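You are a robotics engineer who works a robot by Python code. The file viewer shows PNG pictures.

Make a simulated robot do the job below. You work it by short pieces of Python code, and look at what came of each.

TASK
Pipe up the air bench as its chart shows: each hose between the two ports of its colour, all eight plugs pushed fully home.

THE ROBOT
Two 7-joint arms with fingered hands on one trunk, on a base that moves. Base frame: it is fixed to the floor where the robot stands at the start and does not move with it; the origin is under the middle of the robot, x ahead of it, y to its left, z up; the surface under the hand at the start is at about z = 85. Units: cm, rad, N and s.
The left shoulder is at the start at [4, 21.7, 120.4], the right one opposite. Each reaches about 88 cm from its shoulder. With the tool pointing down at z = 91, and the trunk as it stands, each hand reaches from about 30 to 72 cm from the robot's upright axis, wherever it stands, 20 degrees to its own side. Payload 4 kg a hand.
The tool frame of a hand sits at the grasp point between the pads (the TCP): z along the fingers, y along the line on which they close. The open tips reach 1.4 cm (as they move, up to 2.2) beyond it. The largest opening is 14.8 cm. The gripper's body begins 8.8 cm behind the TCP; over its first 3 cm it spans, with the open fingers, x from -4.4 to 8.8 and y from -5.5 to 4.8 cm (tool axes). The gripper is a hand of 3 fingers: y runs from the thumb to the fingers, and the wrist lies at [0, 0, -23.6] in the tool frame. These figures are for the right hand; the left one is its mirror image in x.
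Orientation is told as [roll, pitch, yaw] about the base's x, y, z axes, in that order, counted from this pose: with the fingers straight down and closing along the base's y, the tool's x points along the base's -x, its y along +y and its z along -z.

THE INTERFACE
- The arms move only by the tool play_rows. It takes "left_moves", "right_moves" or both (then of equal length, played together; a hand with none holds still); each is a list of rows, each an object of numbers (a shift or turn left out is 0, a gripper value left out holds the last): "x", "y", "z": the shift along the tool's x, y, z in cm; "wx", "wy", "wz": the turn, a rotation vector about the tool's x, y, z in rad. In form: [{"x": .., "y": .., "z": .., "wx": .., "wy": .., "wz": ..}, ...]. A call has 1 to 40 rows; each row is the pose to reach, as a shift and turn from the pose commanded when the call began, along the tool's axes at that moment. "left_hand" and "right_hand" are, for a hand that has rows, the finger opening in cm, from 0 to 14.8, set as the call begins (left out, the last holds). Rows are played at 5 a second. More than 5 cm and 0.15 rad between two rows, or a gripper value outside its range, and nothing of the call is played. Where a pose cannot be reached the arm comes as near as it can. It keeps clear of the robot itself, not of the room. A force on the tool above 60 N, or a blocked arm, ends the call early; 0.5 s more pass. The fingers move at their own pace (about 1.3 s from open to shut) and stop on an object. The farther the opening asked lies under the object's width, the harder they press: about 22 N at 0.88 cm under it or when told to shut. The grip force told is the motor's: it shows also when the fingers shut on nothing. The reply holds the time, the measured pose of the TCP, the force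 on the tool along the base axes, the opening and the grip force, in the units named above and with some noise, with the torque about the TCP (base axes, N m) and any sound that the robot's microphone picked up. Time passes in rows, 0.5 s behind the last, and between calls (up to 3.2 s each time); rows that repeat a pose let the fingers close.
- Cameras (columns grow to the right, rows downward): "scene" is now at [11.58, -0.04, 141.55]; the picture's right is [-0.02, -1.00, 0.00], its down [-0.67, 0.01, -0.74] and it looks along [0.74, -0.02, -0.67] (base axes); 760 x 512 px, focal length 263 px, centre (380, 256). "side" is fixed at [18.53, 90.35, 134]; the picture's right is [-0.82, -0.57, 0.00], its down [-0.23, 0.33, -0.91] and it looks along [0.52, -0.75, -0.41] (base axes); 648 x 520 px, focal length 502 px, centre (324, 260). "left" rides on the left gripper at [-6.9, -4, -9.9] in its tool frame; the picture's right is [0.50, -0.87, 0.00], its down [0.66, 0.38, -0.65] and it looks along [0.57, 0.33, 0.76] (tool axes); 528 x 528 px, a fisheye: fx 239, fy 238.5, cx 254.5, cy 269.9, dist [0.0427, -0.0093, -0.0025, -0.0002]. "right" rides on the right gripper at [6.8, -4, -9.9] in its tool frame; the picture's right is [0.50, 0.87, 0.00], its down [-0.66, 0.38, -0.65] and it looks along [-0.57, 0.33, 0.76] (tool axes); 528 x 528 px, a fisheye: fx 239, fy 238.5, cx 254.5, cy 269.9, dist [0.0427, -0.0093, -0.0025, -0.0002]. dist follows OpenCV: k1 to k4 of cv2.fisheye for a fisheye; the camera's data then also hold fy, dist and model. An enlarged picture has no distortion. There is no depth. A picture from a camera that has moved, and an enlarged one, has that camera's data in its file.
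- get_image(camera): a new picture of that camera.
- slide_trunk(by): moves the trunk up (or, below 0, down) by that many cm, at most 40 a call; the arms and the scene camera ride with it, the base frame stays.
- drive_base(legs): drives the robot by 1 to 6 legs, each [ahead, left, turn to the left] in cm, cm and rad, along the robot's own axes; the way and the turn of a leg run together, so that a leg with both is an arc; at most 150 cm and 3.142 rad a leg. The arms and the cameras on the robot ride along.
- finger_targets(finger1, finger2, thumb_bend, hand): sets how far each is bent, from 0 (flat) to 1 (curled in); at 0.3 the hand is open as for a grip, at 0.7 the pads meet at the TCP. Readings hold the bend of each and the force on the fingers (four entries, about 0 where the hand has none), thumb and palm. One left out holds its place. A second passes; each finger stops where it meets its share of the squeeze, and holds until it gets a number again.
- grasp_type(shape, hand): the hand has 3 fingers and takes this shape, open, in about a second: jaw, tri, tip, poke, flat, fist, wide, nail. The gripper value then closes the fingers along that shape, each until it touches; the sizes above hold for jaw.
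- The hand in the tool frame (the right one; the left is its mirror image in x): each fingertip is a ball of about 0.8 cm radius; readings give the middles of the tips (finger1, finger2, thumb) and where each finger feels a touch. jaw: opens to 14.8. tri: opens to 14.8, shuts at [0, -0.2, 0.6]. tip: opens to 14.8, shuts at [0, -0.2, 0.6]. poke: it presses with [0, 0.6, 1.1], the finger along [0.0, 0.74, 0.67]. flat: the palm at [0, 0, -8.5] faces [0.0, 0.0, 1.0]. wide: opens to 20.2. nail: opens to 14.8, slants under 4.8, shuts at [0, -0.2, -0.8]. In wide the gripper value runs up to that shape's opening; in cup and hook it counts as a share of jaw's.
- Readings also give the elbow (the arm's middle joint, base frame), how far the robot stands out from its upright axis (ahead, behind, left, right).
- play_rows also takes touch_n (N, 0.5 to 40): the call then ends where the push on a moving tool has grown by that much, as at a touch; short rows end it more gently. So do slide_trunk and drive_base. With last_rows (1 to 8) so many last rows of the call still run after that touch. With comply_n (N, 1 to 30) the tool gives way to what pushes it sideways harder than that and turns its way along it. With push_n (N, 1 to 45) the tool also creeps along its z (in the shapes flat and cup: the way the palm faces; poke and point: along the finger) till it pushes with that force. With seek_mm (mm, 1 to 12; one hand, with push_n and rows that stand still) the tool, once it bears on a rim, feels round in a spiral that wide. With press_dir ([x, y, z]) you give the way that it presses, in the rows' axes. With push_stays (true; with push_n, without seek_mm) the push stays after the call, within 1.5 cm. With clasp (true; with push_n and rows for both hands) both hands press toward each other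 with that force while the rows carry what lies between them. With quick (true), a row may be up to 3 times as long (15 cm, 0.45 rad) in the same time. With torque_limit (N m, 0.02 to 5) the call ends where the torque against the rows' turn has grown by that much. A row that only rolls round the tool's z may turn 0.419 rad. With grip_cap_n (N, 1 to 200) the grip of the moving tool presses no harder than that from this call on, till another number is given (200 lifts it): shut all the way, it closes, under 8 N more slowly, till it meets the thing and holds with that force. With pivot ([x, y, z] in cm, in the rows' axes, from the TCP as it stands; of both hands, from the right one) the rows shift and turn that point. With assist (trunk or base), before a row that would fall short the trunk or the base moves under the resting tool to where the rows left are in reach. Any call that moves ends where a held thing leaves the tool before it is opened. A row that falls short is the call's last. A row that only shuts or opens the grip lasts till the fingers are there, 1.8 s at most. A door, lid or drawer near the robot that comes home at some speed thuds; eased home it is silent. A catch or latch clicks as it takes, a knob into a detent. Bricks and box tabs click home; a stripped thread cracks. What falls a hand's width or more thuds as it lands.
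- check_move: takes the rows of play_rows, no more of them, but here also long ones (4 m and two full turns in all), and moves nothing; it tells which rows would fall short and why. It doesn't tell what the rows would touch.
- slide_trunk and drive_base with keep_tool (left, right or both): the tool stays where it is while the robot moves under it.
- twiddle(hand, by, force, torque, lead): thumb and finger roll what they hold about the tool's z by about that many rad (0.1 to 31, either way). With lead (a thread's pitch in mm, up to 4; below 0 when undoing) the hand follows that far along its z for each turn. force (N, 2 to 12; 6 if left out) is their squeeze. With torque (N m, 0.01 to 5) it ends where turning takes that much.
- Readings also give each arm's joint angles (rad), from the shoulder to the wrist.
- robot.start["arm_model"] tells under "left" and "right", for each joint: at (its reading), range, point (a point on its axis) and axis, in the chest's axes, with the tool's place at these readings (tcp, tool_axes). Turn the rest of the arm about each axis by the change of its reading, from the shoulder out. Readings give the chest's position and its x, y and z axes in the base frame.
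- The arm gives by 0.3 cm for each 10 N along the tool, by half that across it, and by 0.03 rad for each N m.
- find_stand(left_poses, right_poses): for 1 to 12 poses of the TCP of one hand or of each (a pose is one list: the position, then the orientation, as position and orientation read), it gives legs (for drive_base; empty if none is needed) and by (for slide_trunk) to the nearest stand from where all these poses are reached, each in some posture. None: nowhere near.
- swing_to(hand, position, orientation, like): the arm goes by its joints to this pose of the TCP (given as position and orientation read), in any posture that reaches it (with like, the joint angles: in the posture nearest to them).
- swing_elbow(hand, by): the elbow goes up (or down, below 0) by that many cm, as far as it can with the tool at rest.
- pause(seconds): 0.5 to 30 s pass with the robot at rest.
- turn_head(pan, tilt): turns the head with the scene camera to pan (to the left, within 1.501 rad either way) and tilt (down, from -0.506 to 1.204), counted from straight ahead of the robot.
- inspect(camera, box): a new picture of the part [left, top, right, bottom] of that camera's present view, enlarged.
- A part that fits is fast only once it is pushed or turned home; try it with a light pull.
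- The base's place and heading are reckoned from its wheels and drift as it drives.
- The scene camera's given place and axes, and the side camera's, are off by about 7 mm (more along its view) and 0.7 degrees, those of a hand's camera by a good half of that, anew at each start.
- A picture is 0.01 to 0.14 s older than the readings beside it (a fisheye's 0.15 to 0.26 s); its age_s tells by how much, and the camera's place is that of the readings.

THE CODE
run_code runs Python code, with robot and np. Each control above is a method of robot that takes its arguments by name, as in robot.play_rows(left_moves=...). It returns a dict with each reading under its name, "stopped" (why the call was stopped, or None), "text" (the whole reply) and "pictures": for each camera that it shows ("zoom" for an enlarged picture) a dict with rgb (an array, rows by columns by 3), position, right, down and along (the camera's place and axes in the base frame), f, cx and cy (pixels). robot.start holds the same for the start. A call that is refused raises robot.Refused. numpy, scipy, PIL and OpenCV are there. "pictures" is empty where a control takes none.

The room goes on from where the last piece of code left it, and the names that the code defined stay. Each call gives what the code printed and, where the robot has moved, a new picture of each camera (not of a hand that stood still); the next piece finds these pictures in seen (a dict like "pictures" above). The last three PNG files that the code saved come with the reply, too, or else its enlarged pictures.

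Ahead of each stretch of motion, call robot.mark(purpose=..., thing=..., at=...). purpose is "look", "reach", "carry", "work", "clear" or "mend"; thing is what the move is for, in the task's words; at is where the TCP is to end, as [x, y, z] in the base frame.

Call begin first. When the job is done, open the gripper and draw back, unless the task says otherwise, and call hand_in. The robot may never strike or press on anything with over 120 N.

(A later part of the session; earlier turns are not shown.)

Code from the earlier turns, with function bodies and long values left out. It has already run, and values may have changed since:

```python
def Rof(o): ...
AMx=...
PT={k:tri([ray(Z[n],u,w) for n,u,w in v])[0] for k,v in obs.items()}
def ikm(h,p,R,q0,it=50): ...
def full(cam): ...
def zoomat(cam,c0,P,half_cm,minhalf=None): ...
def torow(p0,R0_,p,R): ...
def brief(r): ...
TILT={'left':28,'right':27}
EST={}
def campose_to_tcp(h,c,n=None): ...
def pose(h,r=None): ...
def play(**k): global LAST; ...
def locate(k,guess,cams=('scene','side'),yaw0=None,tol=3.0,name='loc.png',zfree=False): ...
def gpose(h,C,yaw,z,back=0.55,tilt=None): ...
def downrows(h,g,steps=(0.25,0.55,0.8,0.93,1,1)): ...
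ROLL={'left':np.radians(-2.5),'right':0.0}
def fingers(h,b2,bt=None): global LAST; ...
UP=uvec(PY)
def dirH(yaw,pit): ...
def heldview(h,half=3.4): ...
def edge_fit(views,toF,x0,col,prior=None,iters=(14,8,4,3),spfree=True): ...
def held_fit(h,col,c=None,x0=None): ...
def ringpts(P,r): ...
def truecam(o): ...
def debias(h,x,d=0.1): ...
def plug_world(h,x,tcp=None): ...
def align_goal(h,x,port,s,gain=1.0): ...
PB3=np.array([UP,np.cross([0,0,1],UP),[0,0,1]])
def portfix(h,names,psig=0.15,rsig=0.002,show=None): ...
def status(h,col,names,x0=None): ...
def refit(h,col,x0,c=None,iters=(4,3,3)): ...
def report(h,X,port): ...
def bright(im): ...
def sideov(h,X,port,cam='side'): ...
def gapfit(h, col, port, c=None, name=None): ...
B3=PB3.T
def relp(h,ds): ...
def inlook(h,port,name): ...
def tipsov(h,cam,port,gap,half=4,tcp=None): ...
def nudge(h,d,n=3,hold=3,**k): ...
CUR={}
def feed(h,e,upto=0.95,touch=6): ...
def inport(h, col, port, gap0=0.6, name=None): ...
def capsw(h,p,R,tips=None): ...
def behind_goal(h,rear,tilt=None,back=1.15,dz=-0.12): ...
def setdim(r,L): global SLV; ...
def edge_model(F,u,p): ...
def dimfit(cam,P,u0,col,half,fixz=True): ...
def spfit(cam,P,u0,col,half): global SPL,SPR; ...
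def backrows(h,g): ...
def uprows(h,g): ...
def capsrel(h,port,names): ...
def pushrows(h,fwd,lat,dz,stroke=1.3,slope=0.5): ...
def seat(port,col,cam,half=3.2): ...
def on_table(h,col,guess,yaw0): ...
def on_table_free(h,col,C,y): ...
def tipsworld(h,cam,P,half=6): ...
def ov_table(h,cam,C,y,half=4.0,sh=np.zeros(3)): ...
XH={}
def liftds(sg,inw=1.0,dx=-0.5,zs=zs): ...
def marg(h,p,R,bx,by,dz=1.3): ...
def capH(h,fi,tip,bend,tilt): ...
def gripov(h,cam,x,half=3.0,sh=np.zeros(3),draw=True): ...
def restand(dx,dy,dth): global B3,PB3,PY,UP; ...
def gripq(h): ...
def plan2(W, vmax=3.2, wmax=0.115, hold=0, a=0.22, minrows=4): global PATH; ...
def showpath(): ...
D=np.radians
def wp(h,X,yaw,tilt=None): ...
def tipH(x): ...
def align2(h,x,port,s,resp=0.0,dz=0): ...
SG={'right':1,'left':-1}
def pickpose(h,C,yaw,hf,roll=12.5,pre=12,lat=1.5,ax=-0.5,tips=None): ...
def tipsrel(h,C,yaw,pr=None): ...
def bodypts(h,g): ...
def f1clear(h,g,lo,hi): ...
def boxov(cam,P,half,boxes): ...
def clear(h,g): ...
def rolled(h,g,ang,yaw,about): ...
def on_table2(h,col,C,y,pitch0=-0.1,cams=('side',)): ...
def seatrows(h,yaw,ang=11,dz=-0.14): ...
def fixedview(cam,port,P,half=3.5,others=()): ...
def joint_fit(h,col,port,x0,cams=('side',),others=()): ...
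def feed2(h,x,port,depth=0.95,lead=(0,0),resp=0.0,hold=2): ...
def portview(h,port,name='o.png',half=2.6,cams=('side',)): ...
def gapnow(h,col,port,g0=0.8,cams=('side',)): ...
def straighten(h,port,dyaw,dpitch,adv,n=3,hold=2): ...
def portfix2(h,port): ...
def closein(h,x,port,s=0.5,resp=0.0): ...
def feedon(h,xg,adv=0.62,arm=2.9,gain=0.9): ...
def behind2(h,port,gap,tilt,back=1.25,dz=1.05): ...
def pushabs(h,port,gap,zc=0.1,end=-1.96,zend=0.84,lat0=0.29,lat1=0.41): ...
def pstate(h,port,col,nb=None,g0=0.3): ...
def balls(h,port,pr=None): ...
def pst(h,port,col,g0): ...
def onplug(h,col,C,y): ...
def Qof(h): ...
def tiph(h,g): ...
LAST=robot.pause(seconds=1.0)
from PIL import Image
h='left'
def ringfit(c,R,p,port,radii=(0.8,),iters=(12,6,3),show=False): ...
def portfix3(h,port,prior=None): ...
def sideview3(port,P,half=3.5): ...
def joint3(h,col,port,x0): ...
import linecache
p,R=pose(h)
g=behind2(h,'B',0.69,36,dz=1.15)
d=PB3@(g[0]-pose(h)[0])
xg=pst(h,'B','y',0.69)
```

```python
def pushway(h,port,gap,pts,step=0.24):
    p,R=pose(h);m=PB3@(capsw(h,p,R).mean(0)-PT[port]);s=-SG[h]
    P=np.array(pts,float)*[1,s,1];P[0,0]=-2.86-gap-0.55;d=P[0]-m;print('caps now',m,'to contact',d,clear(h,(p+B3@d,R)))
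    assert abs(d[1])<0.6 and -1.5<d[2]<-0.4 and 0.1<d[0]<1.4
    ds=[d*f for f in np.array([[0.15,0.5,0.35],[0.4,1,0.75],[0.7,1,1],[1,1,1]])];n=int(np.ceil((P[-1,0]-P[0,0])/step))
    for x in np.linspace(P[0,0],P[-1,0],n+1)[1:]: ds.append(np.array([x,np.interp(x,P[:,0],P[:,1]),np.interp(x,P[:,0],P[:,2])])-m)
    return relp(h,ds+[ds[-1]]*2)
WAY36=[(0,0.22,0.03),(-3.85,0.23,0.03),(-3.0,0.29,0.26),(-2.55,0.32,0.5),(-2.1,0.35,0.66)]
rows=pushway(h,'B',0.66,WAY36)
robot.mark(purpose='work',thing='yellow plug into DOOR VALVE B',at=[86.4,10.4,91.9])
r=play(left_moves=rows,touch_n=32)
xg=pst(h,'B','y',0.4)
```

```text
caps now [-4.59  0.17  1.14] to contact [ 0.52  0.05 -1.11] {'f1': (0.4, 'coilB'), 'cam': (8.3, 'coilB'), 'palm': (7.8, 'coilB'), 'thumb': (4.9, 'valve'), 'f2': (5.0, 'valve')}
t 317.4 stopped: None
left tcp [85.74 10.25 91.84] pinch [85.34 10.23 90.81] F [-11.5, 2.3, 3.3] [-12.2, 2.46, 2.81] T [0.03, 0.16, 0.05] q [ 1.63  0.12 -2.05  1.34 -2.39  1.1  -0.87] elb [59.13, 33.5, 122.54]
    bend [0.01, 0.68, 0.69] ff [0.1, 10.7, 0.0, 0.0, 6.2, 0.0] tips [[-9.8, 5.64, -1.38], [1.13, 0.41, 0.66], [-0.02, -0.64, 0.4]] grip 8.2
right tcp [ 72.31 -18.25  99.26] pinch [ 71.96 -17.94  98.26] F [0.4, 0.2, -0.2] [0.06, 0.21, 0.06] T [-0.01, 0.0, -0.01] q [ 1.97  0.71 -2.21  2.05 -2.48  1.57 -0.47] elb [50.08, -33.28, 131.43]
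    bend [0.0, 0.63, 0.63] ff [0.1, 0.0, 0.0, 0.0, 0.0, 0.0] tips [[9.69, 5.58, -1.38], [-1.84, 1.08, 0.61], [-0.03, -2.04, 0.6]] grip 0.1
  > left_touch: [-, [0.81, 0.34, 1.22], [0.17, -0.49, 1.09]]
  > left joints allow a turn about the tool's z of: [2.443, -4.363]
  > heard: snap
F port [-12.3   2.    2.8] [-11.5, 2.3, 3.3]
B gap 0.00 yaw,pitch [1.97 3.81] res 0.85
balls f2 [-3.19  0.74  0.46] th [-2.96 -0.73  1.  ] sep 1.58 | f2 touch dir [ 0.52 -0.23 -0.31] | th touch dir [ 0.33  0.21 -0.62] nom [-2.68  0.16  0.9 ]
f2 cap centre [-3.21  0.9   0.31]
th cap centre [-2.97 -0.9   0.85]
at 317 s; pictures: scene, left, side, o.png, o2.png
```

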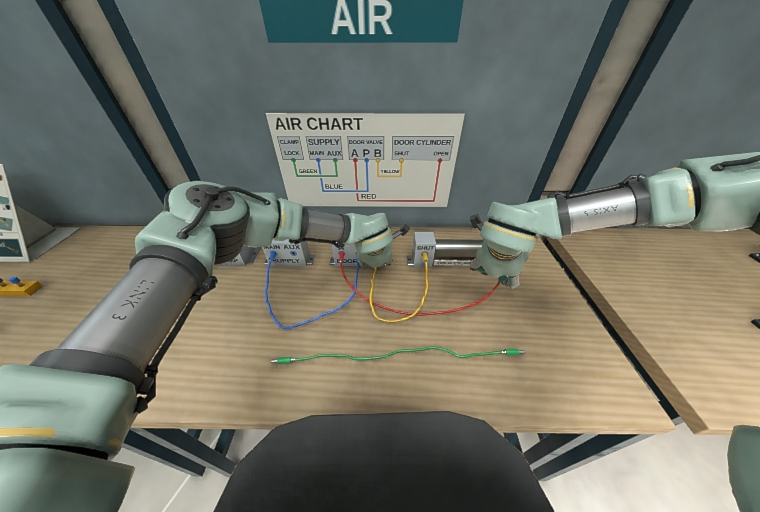

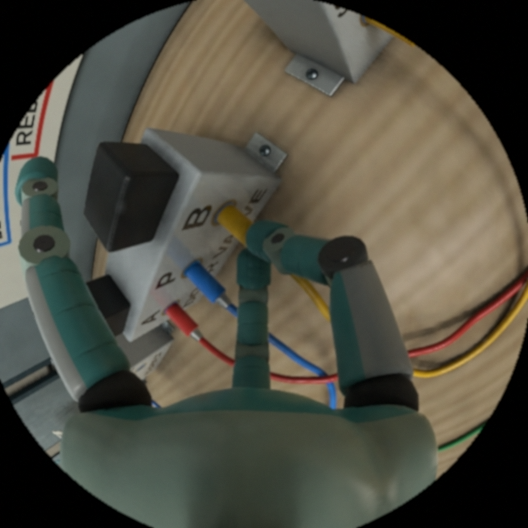

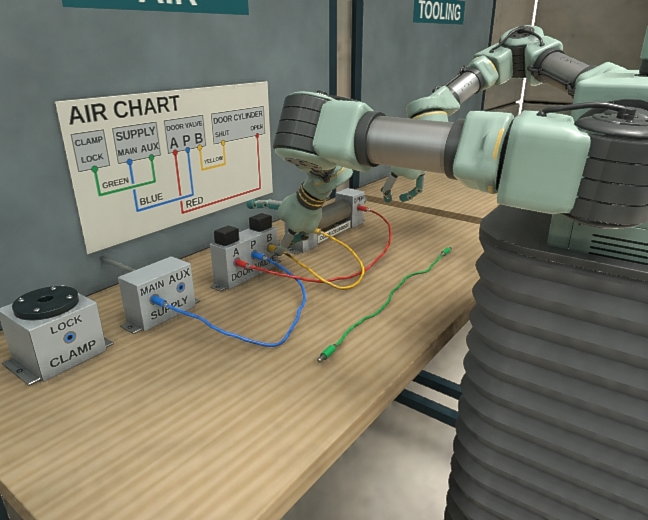

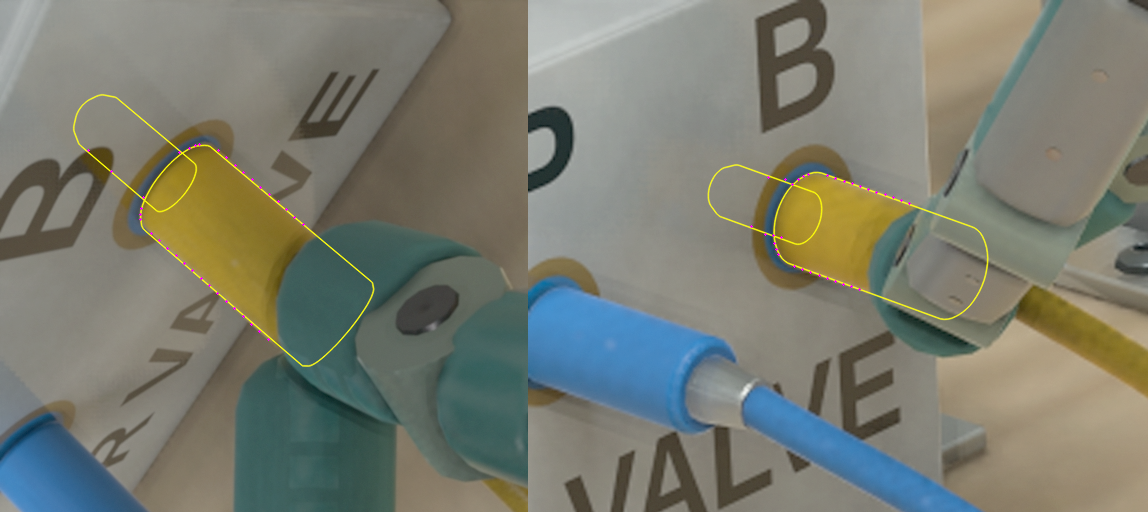

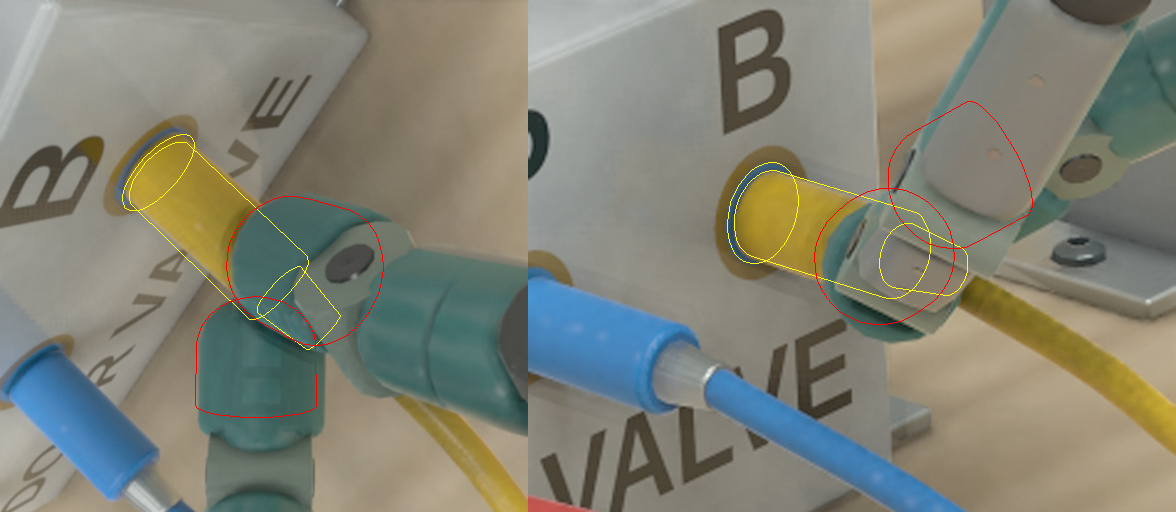

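```python
ROLL['left']=D(1)
for k in ('gL','gR'): CUR[k]=locate(k,CUR[k][0],cams=('scene','side'),yaw0=CUR[k][1])
for by in (24,27,30,33,36):
    bx=18.8
    o=[marg('left',*gpose('left',*CUR['gL'],86.1),bx,by)]
    o+=[marg('left',*wp('left',PT['LOCK']-3.2*UP+[0,0,0.6],y,t),bx,by) for y,t in((-12,32),(-2,36))]
    o+=[marg('right',*wp('right',(61,11,86.2),y,36),bx,by) for y in (-95,-105,-120)]
    o+=[marg('right',*wp('right',PT['AUX']-3.2*UP+[0,0,0.6],y,t),bx,by) for y,t in((5,32),(-2,26),(-2,36))]
    print(by,[float(v) for v in o])
```

```text
gL [58.07 31.5   1.63 -0.    0.  ] 93.59583093851808 res 0.030996362292818155 ['scene', 'side']
gR [ 58.86 -20.99  -1.58   0.    -0.  ] -90.69409612328731 res 0.05088762011978837 ['scene', 'side']
24 [0.38, 0.81, 0.59, 0.46, 0.49, 0.53, 0.2, 0.06, 0.17]
27 [0.31, 0.78, 0.54, 0.44, 0.48, 0.52, 0.29, 0.2, 0.26]
30 [0.23, 0.73, 0.5, 0.42, 0.46, 0.51, 0.38, 0.3, 0.34]
33 [0.15, 0.68, 0.47, 0.41, 0.44, 0.5, 0.46, 0.39, 0.42]
36 [0.07, 0.64, 0.44, 0.39, 0.43, 0.48, 0.54, 0.47, 0.45]
at 317 s; pictures: loc.png
```

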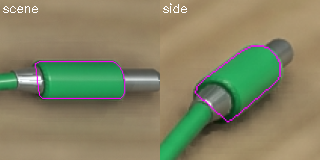

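```python
for by in (10.5,16,20):
    bx=18.63
    o=[marg('left',*gpose('left',*CUR['gL'],86.1),bx,by)]
    o+=[marg('left',*wp('left',PT['LOCK']-s*UP+[0,0,0.6],y,t),bx,by) for s,y,t in((3.2,-14,32),(3.2,-2,36),(2.5,-2,36),(3,-14,28))]
    print(by,[float(v) for v in o])
gq=wp('left',PT['LOCK']-2.6*UP+[0,0,0.6],-8,34);p,R=pose('left',LAST)
print(robot.check_move(left_moves=[torow(p,R,*wp('left',(60,32,95),90,36)),torow(p,R,*wp('left',(70,52,93),40,36)),torow(p,R,*gq)])['text'])
print(clear('left',gq),[clear('left',wp('left',PT['LOCK']-s*UP+[0,0,z],y,t))['f1'] for s,z,y,t in((4.2,-0.2,-2,36),(4.2,-0.2,-2,32),(4.2,-0.2,-2,30),(3.2,0.6,-12,30))])
c=zoomat('side',full('side'),PT['LOCK']+[2,0,2],9);Image.fromarray(bright(c['rgb'])).save('o.png')
```

```text
10.5 [0.42, 0.36, 0.84, 0.84, 0.29]
16 [0.45, 0.65, 0.8, 0.82, 0.56]
20 [0.48, 0.82, 0.69, 0.71, 0.73]
every row is in reach
left fingertips at the last pose, as now bent (base frame): [[97.1, 56.1, 99.6], [88.6, 58.4, 91.1], [88.6, 57.0, 91.5]]
{'f1': (2.6, 'clamp'), 'cam': (6.8, 'clamp'), 'palm': (5.6, 'clamp'), 'thumb': (3.0, 'clamp'), 'f2': (2.6, 'clamp')} [(2.1, 'clamp'), (1.5, 'clamp'), (1.1, 'clamp'), (1.9, 'clamp')]
at 317 s; pictures: scene, side, o.png
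```

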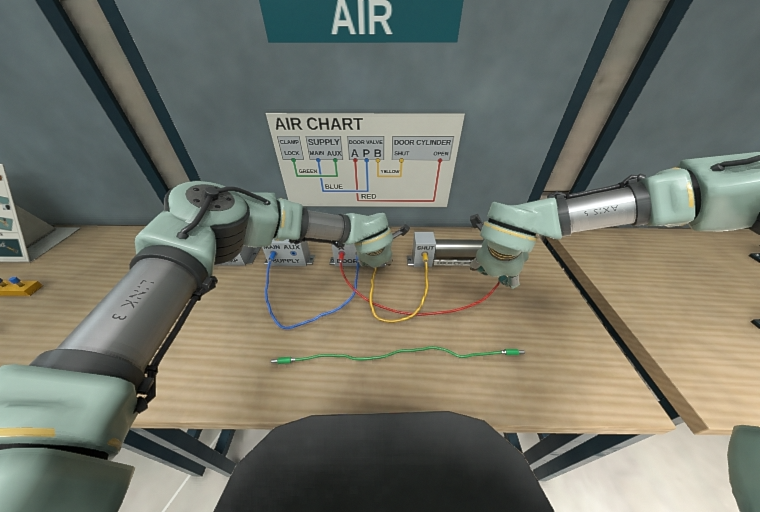

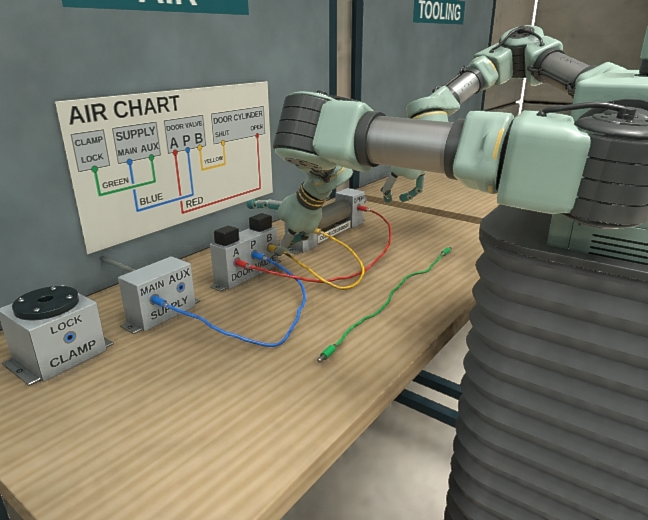

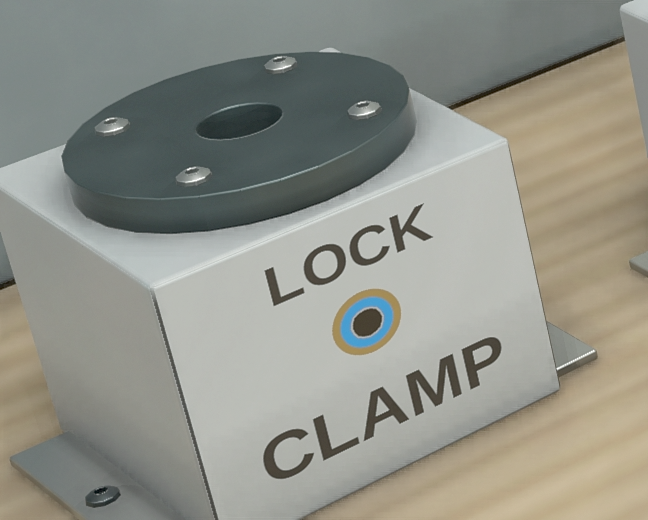

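```python
def qof(h,p,R,bx,by,dz=1.3):
    base=np.array([bx+0.41,by-0.09,120.3+dz]);q,e,P=ikm(h,p-base,R,np.array(LAST[h+'_joint angles']),it=80);return q.round(2),round(e,2)
print(AMx['left'][3].T)
for s,y,t in((5,-14,36),(3.2,-14,32),(3.2,-14,28),(2.5,-2,36),(2.5,-2,32),(2.5,-2,28)):
    print(s,y,t,qof('left',*wp('left',PT['LOCK']-s*UP+[0,0,0.6],y,t),18.63,10.3))
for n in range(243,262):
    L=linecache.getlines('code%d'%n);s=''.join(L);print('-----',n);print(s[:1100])
```

```text
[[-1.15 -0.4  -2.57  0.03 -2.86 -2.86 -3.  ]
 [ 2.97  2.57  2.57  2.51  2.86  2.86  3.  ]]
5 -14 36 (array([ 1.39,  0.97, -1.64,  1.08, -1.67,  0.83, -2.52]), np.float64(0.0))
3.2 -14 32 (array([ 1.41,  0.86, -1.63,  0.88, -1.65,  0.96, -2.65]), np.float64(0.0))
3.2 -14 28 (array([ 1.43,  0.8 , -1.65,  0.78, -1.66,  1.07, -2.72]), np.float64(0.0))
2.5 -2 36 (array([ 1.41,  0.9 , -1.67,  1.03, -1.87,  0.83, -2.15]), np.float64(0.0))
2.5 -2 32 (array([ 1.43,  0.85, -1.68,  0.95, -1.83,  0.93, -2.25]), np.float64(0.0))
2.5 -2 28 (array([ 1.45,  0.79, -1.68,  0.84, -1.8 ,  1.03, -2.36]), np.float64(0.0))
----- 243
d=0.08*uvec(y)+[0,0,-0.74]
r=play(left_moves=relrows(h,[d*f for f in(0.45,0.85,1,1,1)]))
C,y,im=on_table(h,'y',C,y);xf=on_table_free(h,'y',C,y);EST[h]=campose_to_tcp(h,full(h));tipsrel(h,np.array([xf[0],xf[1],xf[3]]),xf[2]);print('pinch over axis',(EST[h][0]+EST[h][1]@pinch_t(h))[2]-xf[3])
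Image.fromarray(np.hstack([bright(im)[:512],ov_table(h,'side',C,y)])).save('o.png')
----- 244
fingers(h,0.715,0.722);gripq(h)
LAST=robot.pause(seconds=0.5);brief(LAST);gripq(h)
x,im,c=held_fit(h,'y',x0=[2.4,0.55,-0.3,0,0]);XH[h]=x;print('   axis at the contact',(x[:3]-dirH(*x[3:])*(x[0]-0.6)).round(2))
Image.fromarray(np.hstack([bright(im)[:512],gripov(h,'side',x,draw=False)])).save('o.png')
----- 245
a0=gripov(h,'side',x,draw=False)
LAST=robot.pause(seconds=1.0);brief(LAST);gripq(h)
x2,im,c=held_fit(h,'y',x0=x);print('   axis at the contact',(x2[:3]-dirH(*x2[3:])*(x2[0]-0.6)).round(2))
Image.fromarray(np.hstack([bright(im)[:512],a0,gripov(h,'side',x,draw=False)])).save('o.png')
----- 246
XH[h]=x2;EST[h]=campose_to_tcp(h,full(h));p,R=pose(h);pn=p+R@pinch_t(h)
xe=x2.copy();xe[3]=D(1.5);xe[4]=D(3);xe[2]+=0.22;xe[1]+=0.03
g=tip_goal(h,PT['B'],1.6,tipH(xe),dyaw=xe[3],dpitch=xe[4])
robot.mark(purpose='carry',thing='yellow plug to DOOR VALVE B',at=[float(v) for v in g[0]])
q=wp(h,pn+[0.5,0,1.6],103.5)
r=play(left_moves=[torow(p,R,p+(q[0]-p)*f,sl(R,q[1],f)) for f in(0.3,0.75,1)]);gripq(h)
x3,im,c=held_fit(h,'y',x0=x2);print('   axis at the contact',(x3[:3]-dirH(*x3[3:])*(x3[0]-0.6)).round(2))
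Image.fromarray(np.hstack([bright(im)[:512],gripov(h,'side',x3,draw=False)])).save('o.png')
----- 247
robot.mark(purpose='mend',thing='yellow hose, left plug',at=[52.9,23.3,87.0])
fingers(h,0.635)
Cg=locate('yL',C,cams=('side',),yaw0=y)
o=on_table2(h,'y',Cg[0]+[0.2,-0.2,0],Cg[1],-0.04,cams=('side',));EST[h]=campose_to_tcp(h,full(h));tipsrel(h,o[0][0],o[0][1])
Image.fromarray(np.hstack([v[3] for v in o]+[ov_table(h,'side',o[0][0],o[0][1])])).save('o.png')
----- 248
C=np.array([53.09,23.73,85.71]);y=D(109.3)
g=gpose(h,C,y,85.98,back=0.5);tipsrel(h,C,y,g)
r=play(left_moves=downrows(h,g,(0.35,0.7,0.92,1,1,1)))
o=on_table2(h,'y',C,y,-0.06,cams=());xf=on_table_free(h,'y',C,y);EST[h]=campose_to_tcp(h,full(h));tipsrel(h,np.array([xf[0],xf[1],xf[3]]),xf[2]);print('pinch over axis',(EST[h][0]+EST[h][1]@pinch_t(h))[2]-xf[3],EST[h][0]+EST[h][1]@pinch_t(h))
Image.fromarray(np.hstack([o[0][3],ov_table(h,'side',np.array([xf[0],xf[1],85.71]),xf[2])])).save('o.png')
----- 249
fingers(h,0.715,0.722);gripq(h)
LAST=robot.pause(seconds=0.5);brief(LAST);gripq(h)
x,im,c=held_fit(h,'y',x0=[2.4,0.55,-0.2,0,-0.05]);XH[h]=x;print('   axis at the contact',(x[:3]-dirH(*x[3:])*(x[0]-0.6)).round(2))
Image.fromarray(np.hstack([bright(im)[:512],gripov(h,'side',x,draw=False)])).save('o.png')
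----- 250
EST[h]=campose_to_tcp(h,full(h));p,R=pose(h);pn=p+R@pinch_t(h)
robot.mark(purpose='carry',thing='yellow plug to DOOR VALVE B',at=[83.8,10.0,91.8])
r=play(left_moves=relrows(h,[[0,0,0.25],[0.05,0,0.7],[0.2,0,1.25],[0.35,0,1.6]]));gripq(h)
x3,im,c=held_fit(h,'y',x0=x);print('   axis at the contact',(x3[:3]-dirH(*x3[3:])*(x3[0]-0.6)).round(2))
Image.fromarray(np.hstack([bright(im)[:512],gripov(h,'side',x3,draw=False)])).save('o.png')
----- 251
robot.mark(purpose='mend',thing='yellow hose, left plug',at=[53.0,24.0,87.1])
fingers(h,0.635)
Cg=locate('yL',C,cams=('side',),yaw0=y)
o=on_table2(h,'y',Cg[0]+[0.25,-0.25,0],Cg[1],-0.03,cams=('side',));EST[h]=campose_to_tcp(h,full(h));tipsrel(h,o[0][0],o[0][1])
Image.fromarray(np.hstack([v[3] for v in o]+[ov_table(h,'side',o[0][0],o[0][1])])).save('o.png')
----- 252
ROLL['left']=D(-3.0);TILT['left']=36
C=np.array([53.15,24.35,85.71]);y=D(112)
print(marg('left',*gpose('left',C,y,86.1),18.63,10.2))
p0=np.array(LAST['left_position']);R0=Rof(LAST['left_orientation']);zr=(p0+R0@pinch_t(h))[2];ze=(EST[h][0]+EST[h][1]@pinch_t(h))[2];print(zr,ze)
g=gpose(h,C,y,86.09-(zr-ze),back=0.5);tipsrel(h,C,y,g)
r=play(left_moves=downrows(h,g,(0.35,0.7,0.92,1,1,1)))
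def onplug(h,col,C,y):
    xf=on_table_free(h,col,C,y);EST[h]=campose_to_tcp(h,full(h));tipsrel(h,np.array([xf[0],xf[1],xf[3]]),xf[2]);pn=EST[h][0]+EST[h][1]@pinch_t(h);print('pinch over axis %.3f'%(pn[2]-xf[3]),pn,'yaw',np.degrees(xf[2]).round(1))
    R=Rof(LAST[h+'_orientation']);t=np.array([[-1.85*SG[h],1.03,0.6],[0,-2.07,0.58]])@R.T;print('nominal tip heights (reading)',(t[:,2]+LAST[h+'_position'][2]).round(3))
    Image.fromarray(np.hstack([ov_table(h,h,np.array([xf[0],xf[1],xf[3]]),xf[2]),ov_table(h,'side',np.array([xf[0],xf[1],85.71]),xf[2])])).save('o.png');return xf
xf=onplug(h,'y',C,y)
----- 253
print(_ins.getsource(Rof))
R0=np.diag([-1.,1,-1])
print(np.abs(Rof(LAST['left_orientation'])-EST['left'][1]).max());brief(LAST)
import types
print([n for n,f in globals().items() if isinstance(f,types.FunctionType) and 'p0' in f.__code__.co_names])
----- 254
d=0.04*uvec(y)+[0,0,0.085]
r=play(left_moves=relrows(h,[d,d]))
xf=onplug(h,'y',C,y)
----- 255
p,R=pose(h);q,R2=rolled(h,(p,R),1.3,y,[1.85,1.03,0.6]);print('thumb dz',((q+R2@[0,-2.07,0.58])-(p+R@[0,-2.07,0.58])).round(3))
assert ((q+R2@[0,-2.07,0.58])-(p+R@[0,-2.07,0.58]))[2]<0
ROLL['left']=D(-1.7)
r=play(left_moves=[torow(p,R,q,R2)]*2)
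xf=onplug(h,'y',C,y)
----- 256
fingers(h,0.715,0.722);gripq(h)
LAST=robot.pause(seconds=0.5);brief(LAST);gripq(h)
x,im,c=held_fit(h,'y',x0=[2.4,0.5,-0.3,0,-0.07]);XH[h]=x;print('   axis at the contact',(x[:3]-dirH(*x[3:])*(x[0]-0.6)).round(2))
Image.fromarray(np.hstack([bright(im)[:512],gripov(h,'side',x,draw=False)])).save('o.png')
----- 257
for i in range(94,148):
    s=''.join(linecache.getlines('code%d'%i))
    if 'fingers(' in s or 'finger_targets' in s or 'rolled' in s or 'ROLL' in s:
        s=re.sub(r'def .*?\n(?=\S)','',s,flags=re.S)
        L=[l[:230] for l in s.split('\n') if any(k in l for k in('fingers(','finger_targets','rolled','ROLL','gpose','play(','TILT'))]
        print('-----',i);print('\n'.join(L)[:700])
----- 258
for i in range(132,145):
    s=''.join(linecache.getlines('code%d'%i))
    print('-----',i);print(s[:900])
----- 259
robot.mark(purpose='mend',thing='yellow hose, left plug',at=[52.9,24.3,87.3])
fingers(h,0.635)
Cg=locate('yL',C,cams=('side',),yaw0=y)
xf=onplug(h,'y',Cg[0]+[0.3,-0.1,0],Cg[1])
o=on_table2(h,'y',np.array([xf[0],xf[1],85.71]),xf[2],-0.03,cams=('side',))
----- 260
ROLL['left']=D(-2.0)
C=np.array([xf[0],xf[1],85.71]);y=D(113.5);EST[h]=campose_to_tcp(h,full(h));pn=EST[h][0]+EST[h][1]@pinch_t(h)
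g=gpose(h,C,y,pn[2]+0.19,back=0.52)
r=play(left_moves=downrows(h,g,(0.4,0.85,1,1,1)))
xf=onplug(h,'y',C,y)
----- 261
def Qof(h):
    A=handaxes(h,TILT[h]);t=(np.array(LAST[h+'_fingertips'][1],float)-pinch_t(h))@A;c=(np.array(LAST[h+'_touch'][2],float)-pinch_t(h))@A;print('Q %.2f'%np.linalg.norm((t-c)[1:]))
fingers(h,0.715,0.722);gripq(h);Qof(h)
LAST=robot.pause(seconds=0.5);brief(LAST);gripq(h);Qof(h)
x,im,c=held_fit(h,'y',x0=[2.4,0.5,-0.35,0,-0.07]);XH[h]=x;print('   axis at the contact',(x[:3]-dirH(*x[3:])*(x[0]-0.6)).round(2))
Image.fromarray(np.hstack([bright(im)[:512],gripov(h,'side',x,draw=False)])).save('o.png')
at 317 s; pictures: none, as the robot has not moved
```

```python
h='left';TILT[h]=36;ROLL[h]=D(1.0)
robot.mark(purpose='clear',thing='yellow plug in DOOR VALVE B',at=[83.9,10.3,94.8])
fingers(h,0.635)
p,R=pose(h,LAST);C,y=CUR['gL']
hl=gpose(h,C,y,87.8,back=0.52)
W={h:[(p-UP*1.8+[0,0,3.0],R),wp(h,[72,19,95.5],35),wp(h,[60.5,28.5,92],82),hl]}
mv=plan2(W,vmax=4,wmax=0.135,hold=2);showpath();t=robot.check_move(**mv)['text'];print(t[:200]);print([min(v[0] for v in clear(h,q).values()) for q in PATH[h]])
assert t.startswith('every row')
robot.mark(purpose='reach',thing='green hose, left plug',at=[float(v) for v in gpose(h,C,y,86.2,back=0.52)[0]])
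r=play(**mv)
C1,y1,im=on_table(h,'g',C,y);xf=onplug(h,'g',C1,y1)
```

```text
t 318.5 stopped: None
left tcp [86.18 10.39 91.91] pinch [85.79 10.37 90.88] F [0.5, -0.2, 0.1] [-3.88, 0.85, 1.34] T [-0.04, -0.02, 0.0] q [ 1.63  0.12 -2.05  1.34 -2.4   1.09 -0.87] elb [59.09, 33.62, 122.62]
    bend [0.01, 0.61, 0.63] ff [0.1, 0.0, 0.1, 0.0, 0.0, 0.1] tips [[-9.8, 5.64, -1.38], [2.02, 1.05, 0.6], [-0.07, -1.9, 0.51]] grip 0.2
right tcp [ 72.39 -18.3   99.21] pinch [ 72.04 -17.99  98.21] F [-0.1, -0.4, 0.6] [-0.4, -0.27, 0.16] T [-0.02, -0.01, -0.03] q [ 1.97  0.72 -2.21  2.06 -2.48  1.57 -0.46] elb [50.05, -33.64, 131.38]
    bend [0.0, 0.63, 0.63] ff [0.0, 0.0, 0.0, 0.0, 0.0, 0.0] tips [[9.69, 5.58, -1.38], [-1.84, 1.08, 0.61], [-0.03, -2.04, 0.6]] grip 0.0
0 {'left': ([85.3, 10.4, 91.8], -0.0)} 
1 {'left': ([84.4, 10.4, 93.5], -0.0)} 
2 {'left': ([82.0, 11.0, 94.5], 2.0)} 
3 {'left': ([79.3, 12.7, 95.0], 8.0)} 
4 {'left': ([77.2, 14.5, 95.2], 15.0)} 
5 {'left': ([75.2, 16.2, 95.4], 22.0)} 
6 {'left': ([73.3, 17.9, 95.5], 29.0)} 
7 {'left': ([71.3, 19.5, 95.5], 37.0)} 
8 {'left': ([69.3, 21.1, 95.3], 44.0)} 
9 {'left': ([67.3, 22.6, 95.0], 52.0)} 
10 {'left': ([65.5, 24.1, 94.4], 60.0)} 
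11 {'left': ([63.7, 25.6, 93.7], 67.0)} 
12 {'left': ([62.0, 27.1, 92.9], 75.0)} 
13 {'left': ([60.4, 28.6, 91.9], 82.0)} 
14 {'left': ([59.2, 29.8, 90.2], 87.0)} 
15 {'left': ([58.5, 30.6, 88.6], 91.0)} 
16 {'left': ([58.1, 31.0, 87.8], 93.0)} 
every row is in reach
left fingertips at the last pose, as now bent (base frame): [[57.7, 39.5, 96.4], [56.1, 30.5, 87.5], [59.7, 30.8, 87.7]]
[2.3, 4.0, 4.9, 5.9, 7.3, 8.8, 10.7, 13.1, 15.9, 18.5, 19.7, 20.4, 21.2, 22.1, 22.4, 22.7, 22.8]
t 323.0 stopped: None
left tcp [58.01 31.26 88.64] pinch [58.02 30.86 87.61] F [-0.2, 0.0, 0.1] [-0.02, 0.2, -0.17] T [0.02, 0.02, 0.01] q [ 1.62  0.34 -2.11  1.96 -2.35  2.08  0.47] elb [57.71, 41.63, 121.91]
    bend [0.01, 0.63, 0.63] ff [0.0, 0.0, 0.0, 0.0, 0.1, 0.0] tips [[-9.8, 5.64, -1.38], [1.76, 1.07, 0.56], [0.05, -1.98, 0.55]] grip 0.0
right tcp [ 72.39 -18.25  99.21] pinch [ 72.04 -17.94  98.21] F [0.4, 0.8, 0.2] [0.12, -0.16, 0.11] T [0.03, 0.02, 0.0] q [ 1.97  0.72 -2.21  2.05 -2.48  1.57 -0.46] elb [50.1, -33.5, 131.58]
    bend [0.0, 0.63, 0.63] ff [0.0, 0.0, 0.1, 0.0, 0.1, 0.0] tips [[9.69, 5.58, -1.38], [-1.84, 1.08, 0.61], [-0.03, -2.04, 0.6]] grip 0.1
  > left joints allow a turn about the tool's z of: [3.665, -2.967]
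left sleeve [58.32 31.3  85.71] 94.4 res 1.1 12 pinch now [58.21 30.59 87.78]
   edge fit [58.31 31.31 85.71] 93.0 res 0.27
left [58.33 31.29  1.62 85.76] [0.02 0.01 0.   0.04] 0.24322466167263534 [65.4  28.95 99.01] 888.2 0.233
left f2, thumb from sleeve centre (along, to thumb side, up) [[-0.8, -1.97, 2.05], [-0.78, 1.53, 1.97]]
pinch over axis 2.018 [58.21 30.59 87.78] yaw 93.1
nominal tip heights (reading) [87.55 87.54]
at 323 s; pictures: scene, left, side, o.png
```

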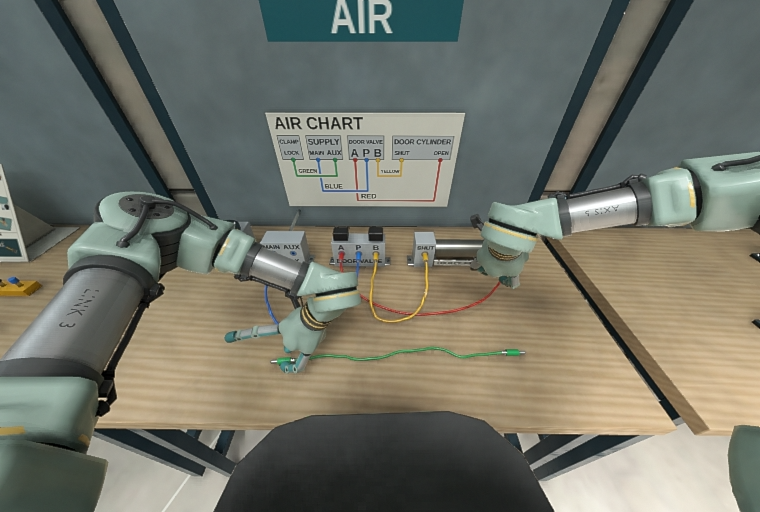

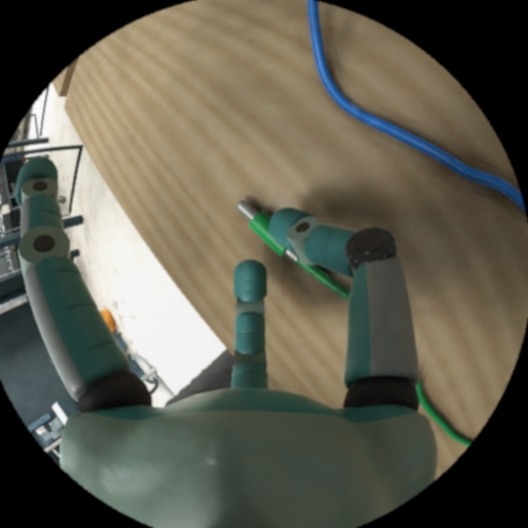

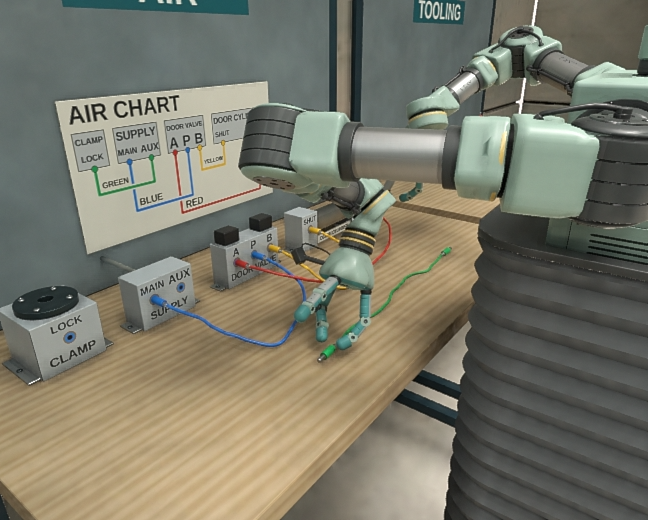

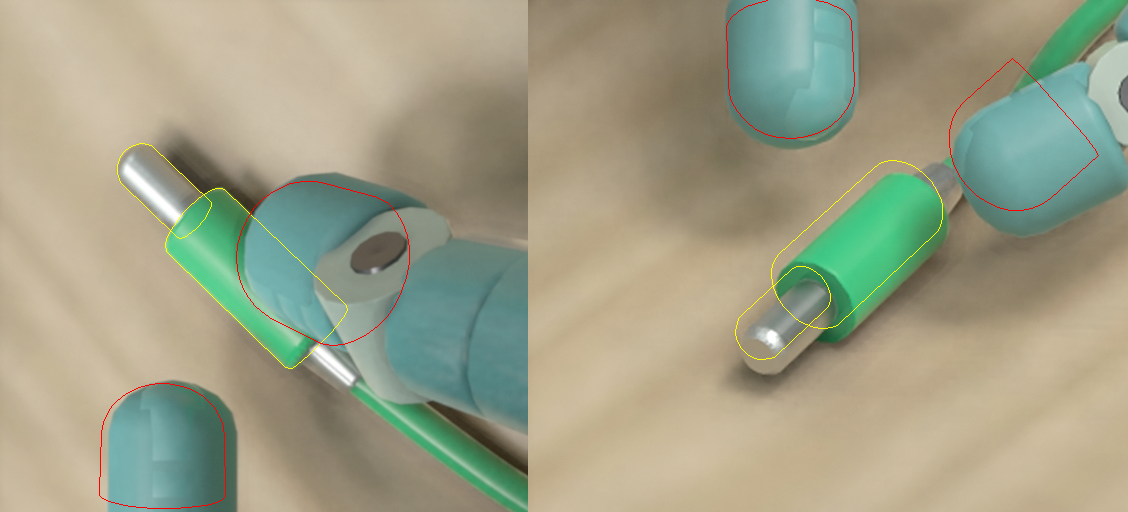

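```python
C=np.array([58.32,31.30,85.71]);y=D(93.1);EST[h]=campose_to_tcp(h,full(h));p,R=EST[h]
off=tiph(h,(np.array(LAST[h+'_position']),Rof(LAST[h+'_orientation'])))-tiph(h,(p,R));print('reading - camera',off)
g=gpose(h,C,y,86.1,back=0.54);g=(g[0]+[0,0,86.10-off.mean()-tiph(h,g).mean()],g[1]);print(tiph(h,g)+off,g[0]-p)
r=play(left_moves=downrows(h,g,(0.3,0.6,0.85,0.96,1,1,1)))
xf=onplug(h,'g',C,y)
```

```text
reading - camera [-0.17 -0.16]
[86.1 86.1] [ 0.15  0.16 -1.44]
t 324.5 stopped: None
left tcp [58.21 31.32 87.15] pinch [58.21 30.93 86.12] F [-0.1, -0.5, 0.6] [0.37, -0.48, 0.05] T [-0.02, 0.01, -0.02] q [ 1.59  0.33 -2.14  1.94 -2.37  2.06  0.47] elb [57.79, 41.41, 121.06]
    bend [0.01, 0.63, 0.63] ff [0.2, 0.2, 0.0, 0.1, 0.1, 0.0] tips [[-9.8, 5.64, -1.38], [1.76, 1.07, 0.56], [0.05, -1.98, 0.55]] grip 0.0
right tcp [ 72.39 -18.25  99.21] pinch [ 72.04 -17.94  98.21] F [0.6, 0.2, 0.2] [-0.07, 0.15, -0.34] T [0.0, 0.0, 0.0] q [ 1.97  0.72 -2.21  2.05 -2.48  1.57 -0.46] elb [50.1, -33.5, 131.58]
    bend [0.0, 0.63, 0.63] ff [0.0, 0.0, 0.0, 0.0, 0.0, 0.0] tips [[9.69, 5.58, -1.38], [-1.84, 1.08, 0.61], [-0.03, -2.04, 0.6]] grip 0.1
  > left joints allow a turn about the tool's z of: [3.665, -2.967]
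left [58.4  31.48  1.63 85.57] [0.02 0.01 0.   0.03] 0.18187189984967106 [65.52 29.01 97.21] 808.8 0.234
left f2, thumb from sleeve centre (along, to thumb side, up) [[-0.63, -1.89, 0.47], [-0.68, 1.6, 0.38]]
pinch over axis 0.439 [58.35 30.92 86.01] yaw 93.1
nominal tip heights (reading) [86.05 86.04]
at 325 s; pictures: scene, left, side, o.png
```

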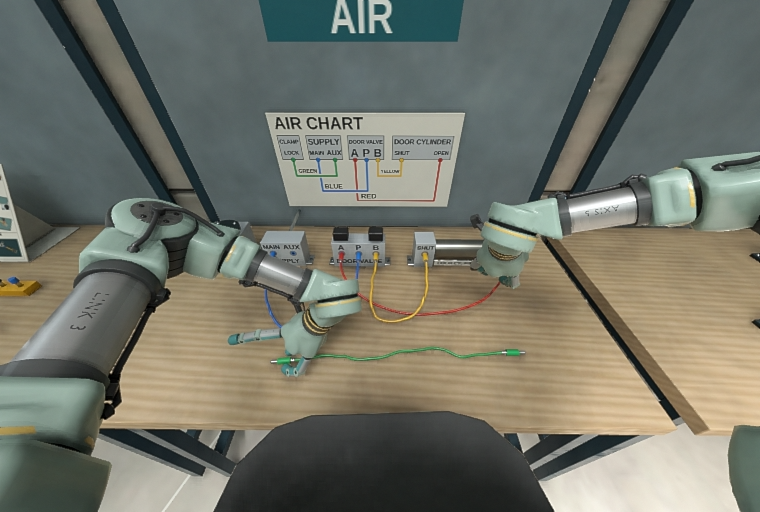

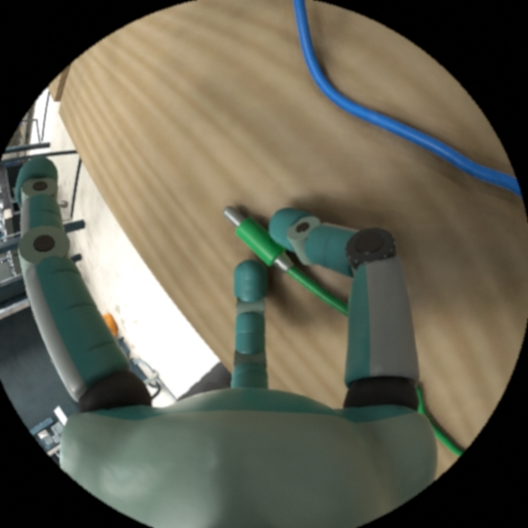

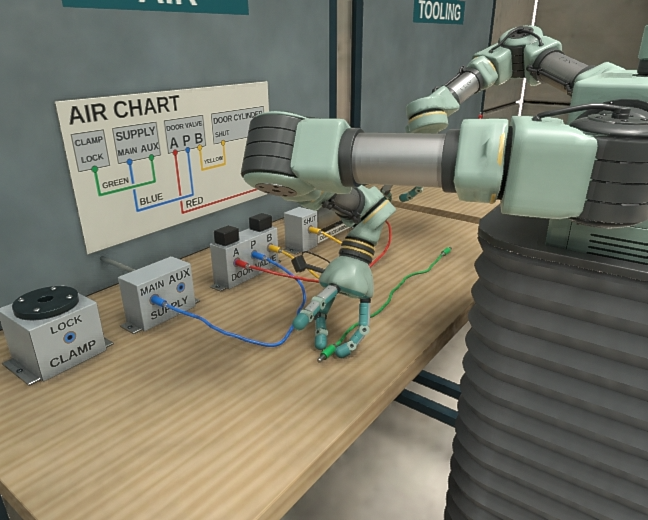

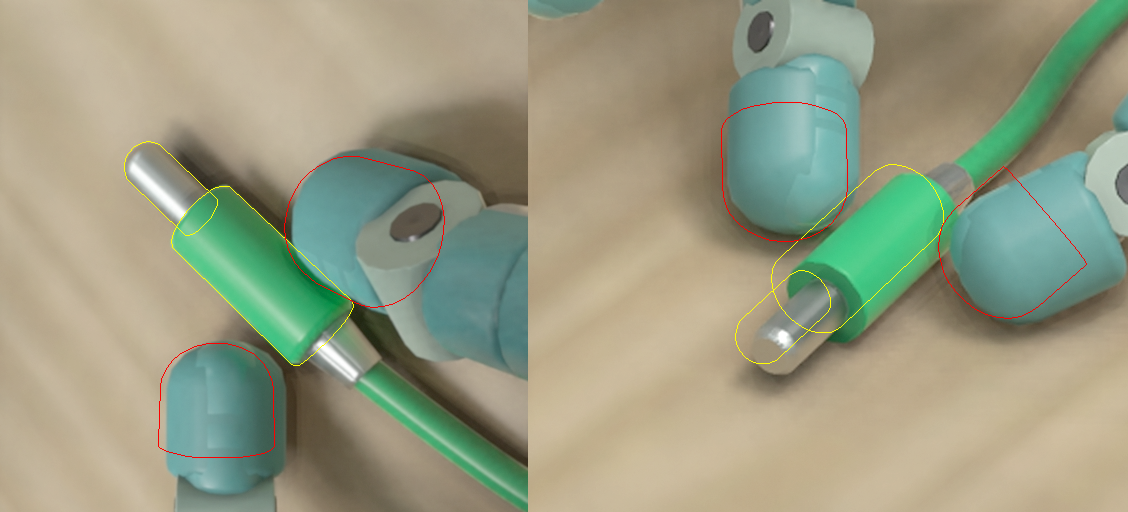

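```python
fingers(h,0.715,0.708);gripq(h)
try: Qof(h)
except Exception as e: print(e)
x,im,c=held_fit(h,'g',x0=[2.4,0.35,-0.25,0,-0.07]);XH[h]=x;print('   axis at the contact',(x[:3]-dirH(*x[3:])*(x[0]-0.6)).round(2))
Image.fromarray(np.hstack([bright(im)[:512],gripov(h,'side',x,draw=False)])).save('o.png')
```

```text
t 325.7 stopped: None
left tcp [58.21 31.32 87.16] pinch [58.21 30.93 86.13] F [-0.4, 1.0, 0.1] [0.2, 0.0, -0.02] T [0.01, -0.02, -0.02] q [ 1.59  0.33 -2.13  1.94 -2.37  2.06  0.47] elb [57.79, 41.41, 121.06]
    bend [0.01, 0.64, 0.72] ff [0.0, 8.9, 0.0, 0.1, 8.3, 0.1] tips [[-9.8, 5.64, -1.38], [1.2, 1.34, 0.98], [-0.01, -0.28, 0.42]] grip 8.9
right tcp [ 72.39 -18.26  99.21] pinch [ 72.04 -17.95  98.21] F [-0.3, -0.2, 0.4] [-0.18, -0.03, 0.13] T [-0.02, -0.03, 0.01] q [ 1.97  0.72 -2.21  2.05 -2.48  1.57 -0.46] elb [50.1, -33.5, 131.58]
    bend [0.0, 0.63, 0.63] ff [0.1, 0.1, 0.0, 0.0, 0.0, 0.0] tips [[9.69, 5.58, -1.38], [-1.84, 1.08, 0.61], [-0.03, -2.04, 0.6]] grip 0.1
  > left_touch: [-, [1.02, 0.81, 0.93], [0.42, -0.2, 0.85]]
left tips apart 2.10 tipsH [[0.67, 1.76, 0.05], [0.54, -0.26, 0.61]] chord 1.18 touchH [[0.56, 1.21, 0.02], [0.52, 0.04, 0.07]] rel [[-0.12, -0.55, -0.03], [-0.02, 0.29, -0.54]]
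Q 1.72
left front [ 2.34  0.22 -0.34] yaw,pitch [-1.63 -4.78] tip [ 3.93  0.17 -0.48] sd [0.01 0.02 0.03] [0.43 0.58] res 0.51
   axis at the contact [ 0.61  0.27 -0.2 ]
at 326 s; pictures: scene, left, side, o.png
```

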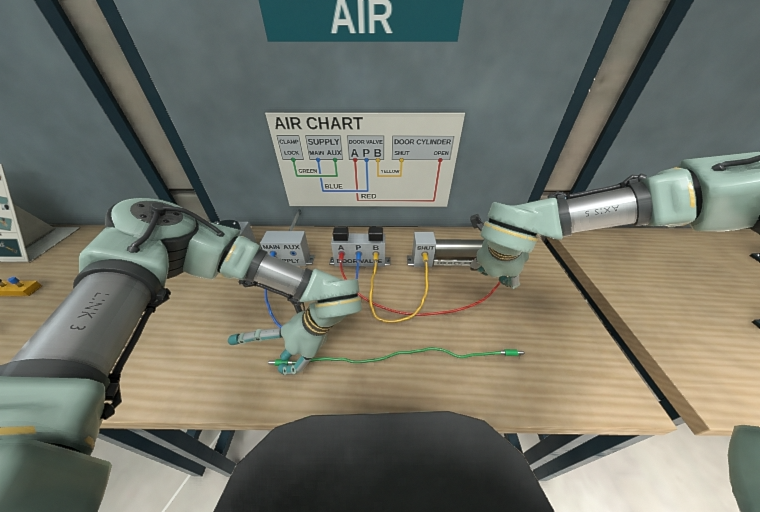

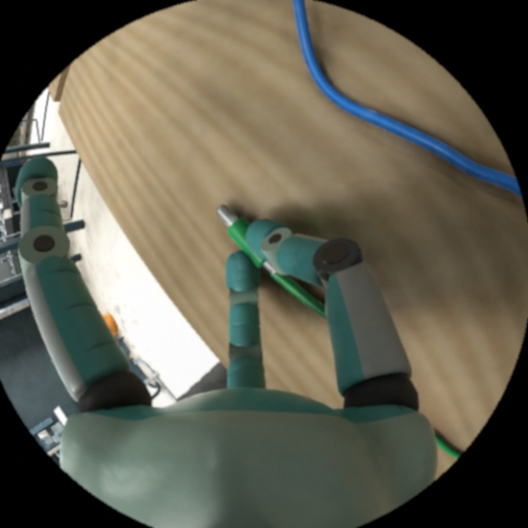

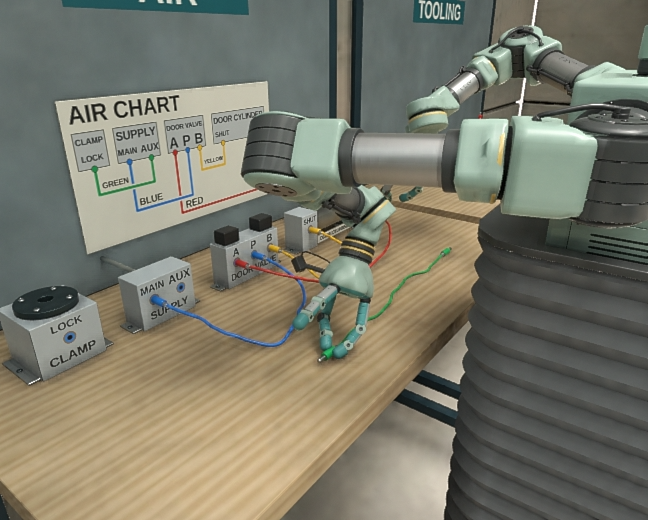

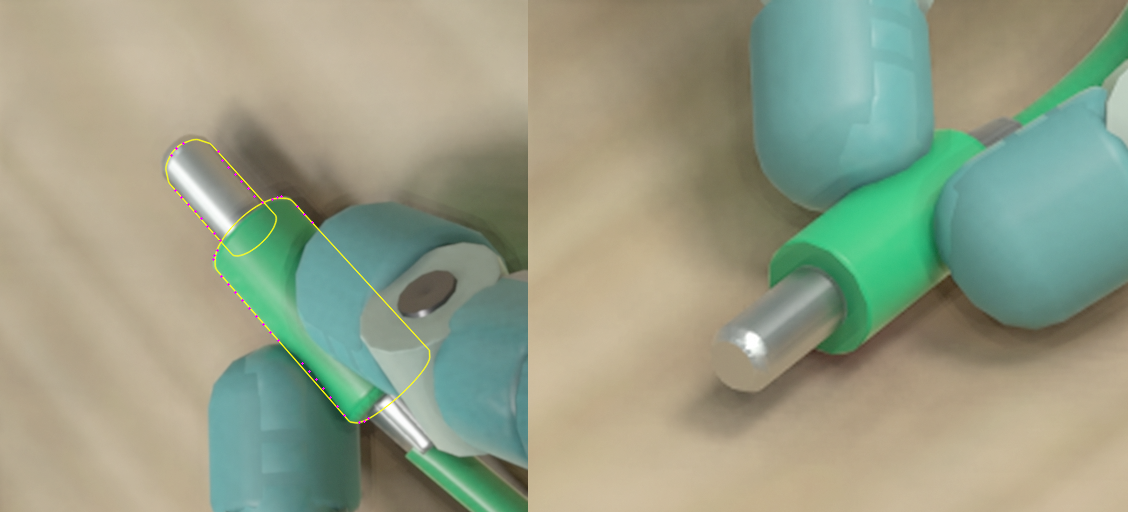

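```python
a0=gripov(h,'side',x,draw=False)
LAST=robot.pause(seconds=0.5);brief(LAST);gripq(h);Qof(h)
x2,im,c=held_fit(h,'g',x0=x);print('   axis at the contact',(x2[:3]-dirH(*x2[3:])*(x2[0]-0.6)).round(2))
Image.fromarray(np.hstack([bright(im)[:512],a0,gripov(h,'side',x,draw=False)])).save('o.png')
```

```text
t 326.2 stopped: None
left tcp [58.22 31.32 87.16] pinch [58.22 30.93 86.13] F [0.0, -0.1, -0.6] [-0.1, -0.31, -0.24] T [-0.01, 0.01, -0.01] q [ 1.59  0.33 -2.13  1.94 -2.37  2.06  0.47] elb [57.79, 41.41, 121.06]
    bend [0.01, 0.64, 0.73] ff [0.0, 8.6, 0.1, 0.0, 8.2, 0.0] tips [[-9.8, 5.64, -1.38], [1.2, 1.34, 0.98], [0.0, -0.3, 0.3]] grip 8.1
right tcp [ 72.39 -18.26  99.21] pinch [ 72.04 -17.95  98.21] F [0.1, 0.9, 0.0] [-0.34, 0.28, -0.11] T [0.01, -0.02, 0.0] q [ 1.97  0.72 -2.21  2.05 -2.48  1.57 -0.46] elb [50.1, -33.5, 131.58]
    bend [0.0, 0.63, 0.63] ff [0.1, 0.1, 0.0, 0.1, 0.0, 0.0] tips [[9.69, 5.58, -1.38], [-1.84, 1.08, 0.61], [-0.03, -2.04, 0.6]] grip 0.0
  > left_touch: [-, [0.98, 0.89, 0.9], [0.44, -0.32, 0.88]]
left tips apart 2.14 tipsH [[0.67, 1.76, 0.05], [0.45, -0.27, 0.69]] chord 1.33 touchH [[0.6, 1.26, 0.09], [0.48, -0.06, -0.0]] rel [[-0.07, -0.5, 0.04], [0.02, 0.21, -0.7]]
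Q 1.82
left front [ 2.34  0.32 -0.22] yaw,pitch [-2.35 -3.76] tip [ 3.93  0.26 -0.33] sd [0.01 0.02 0.03] [0.49 0.66] res 0.3
   axis at the contact [ 0.61  0.39 -0.11]
at 326 s; pictures: scene, side, o.png
```

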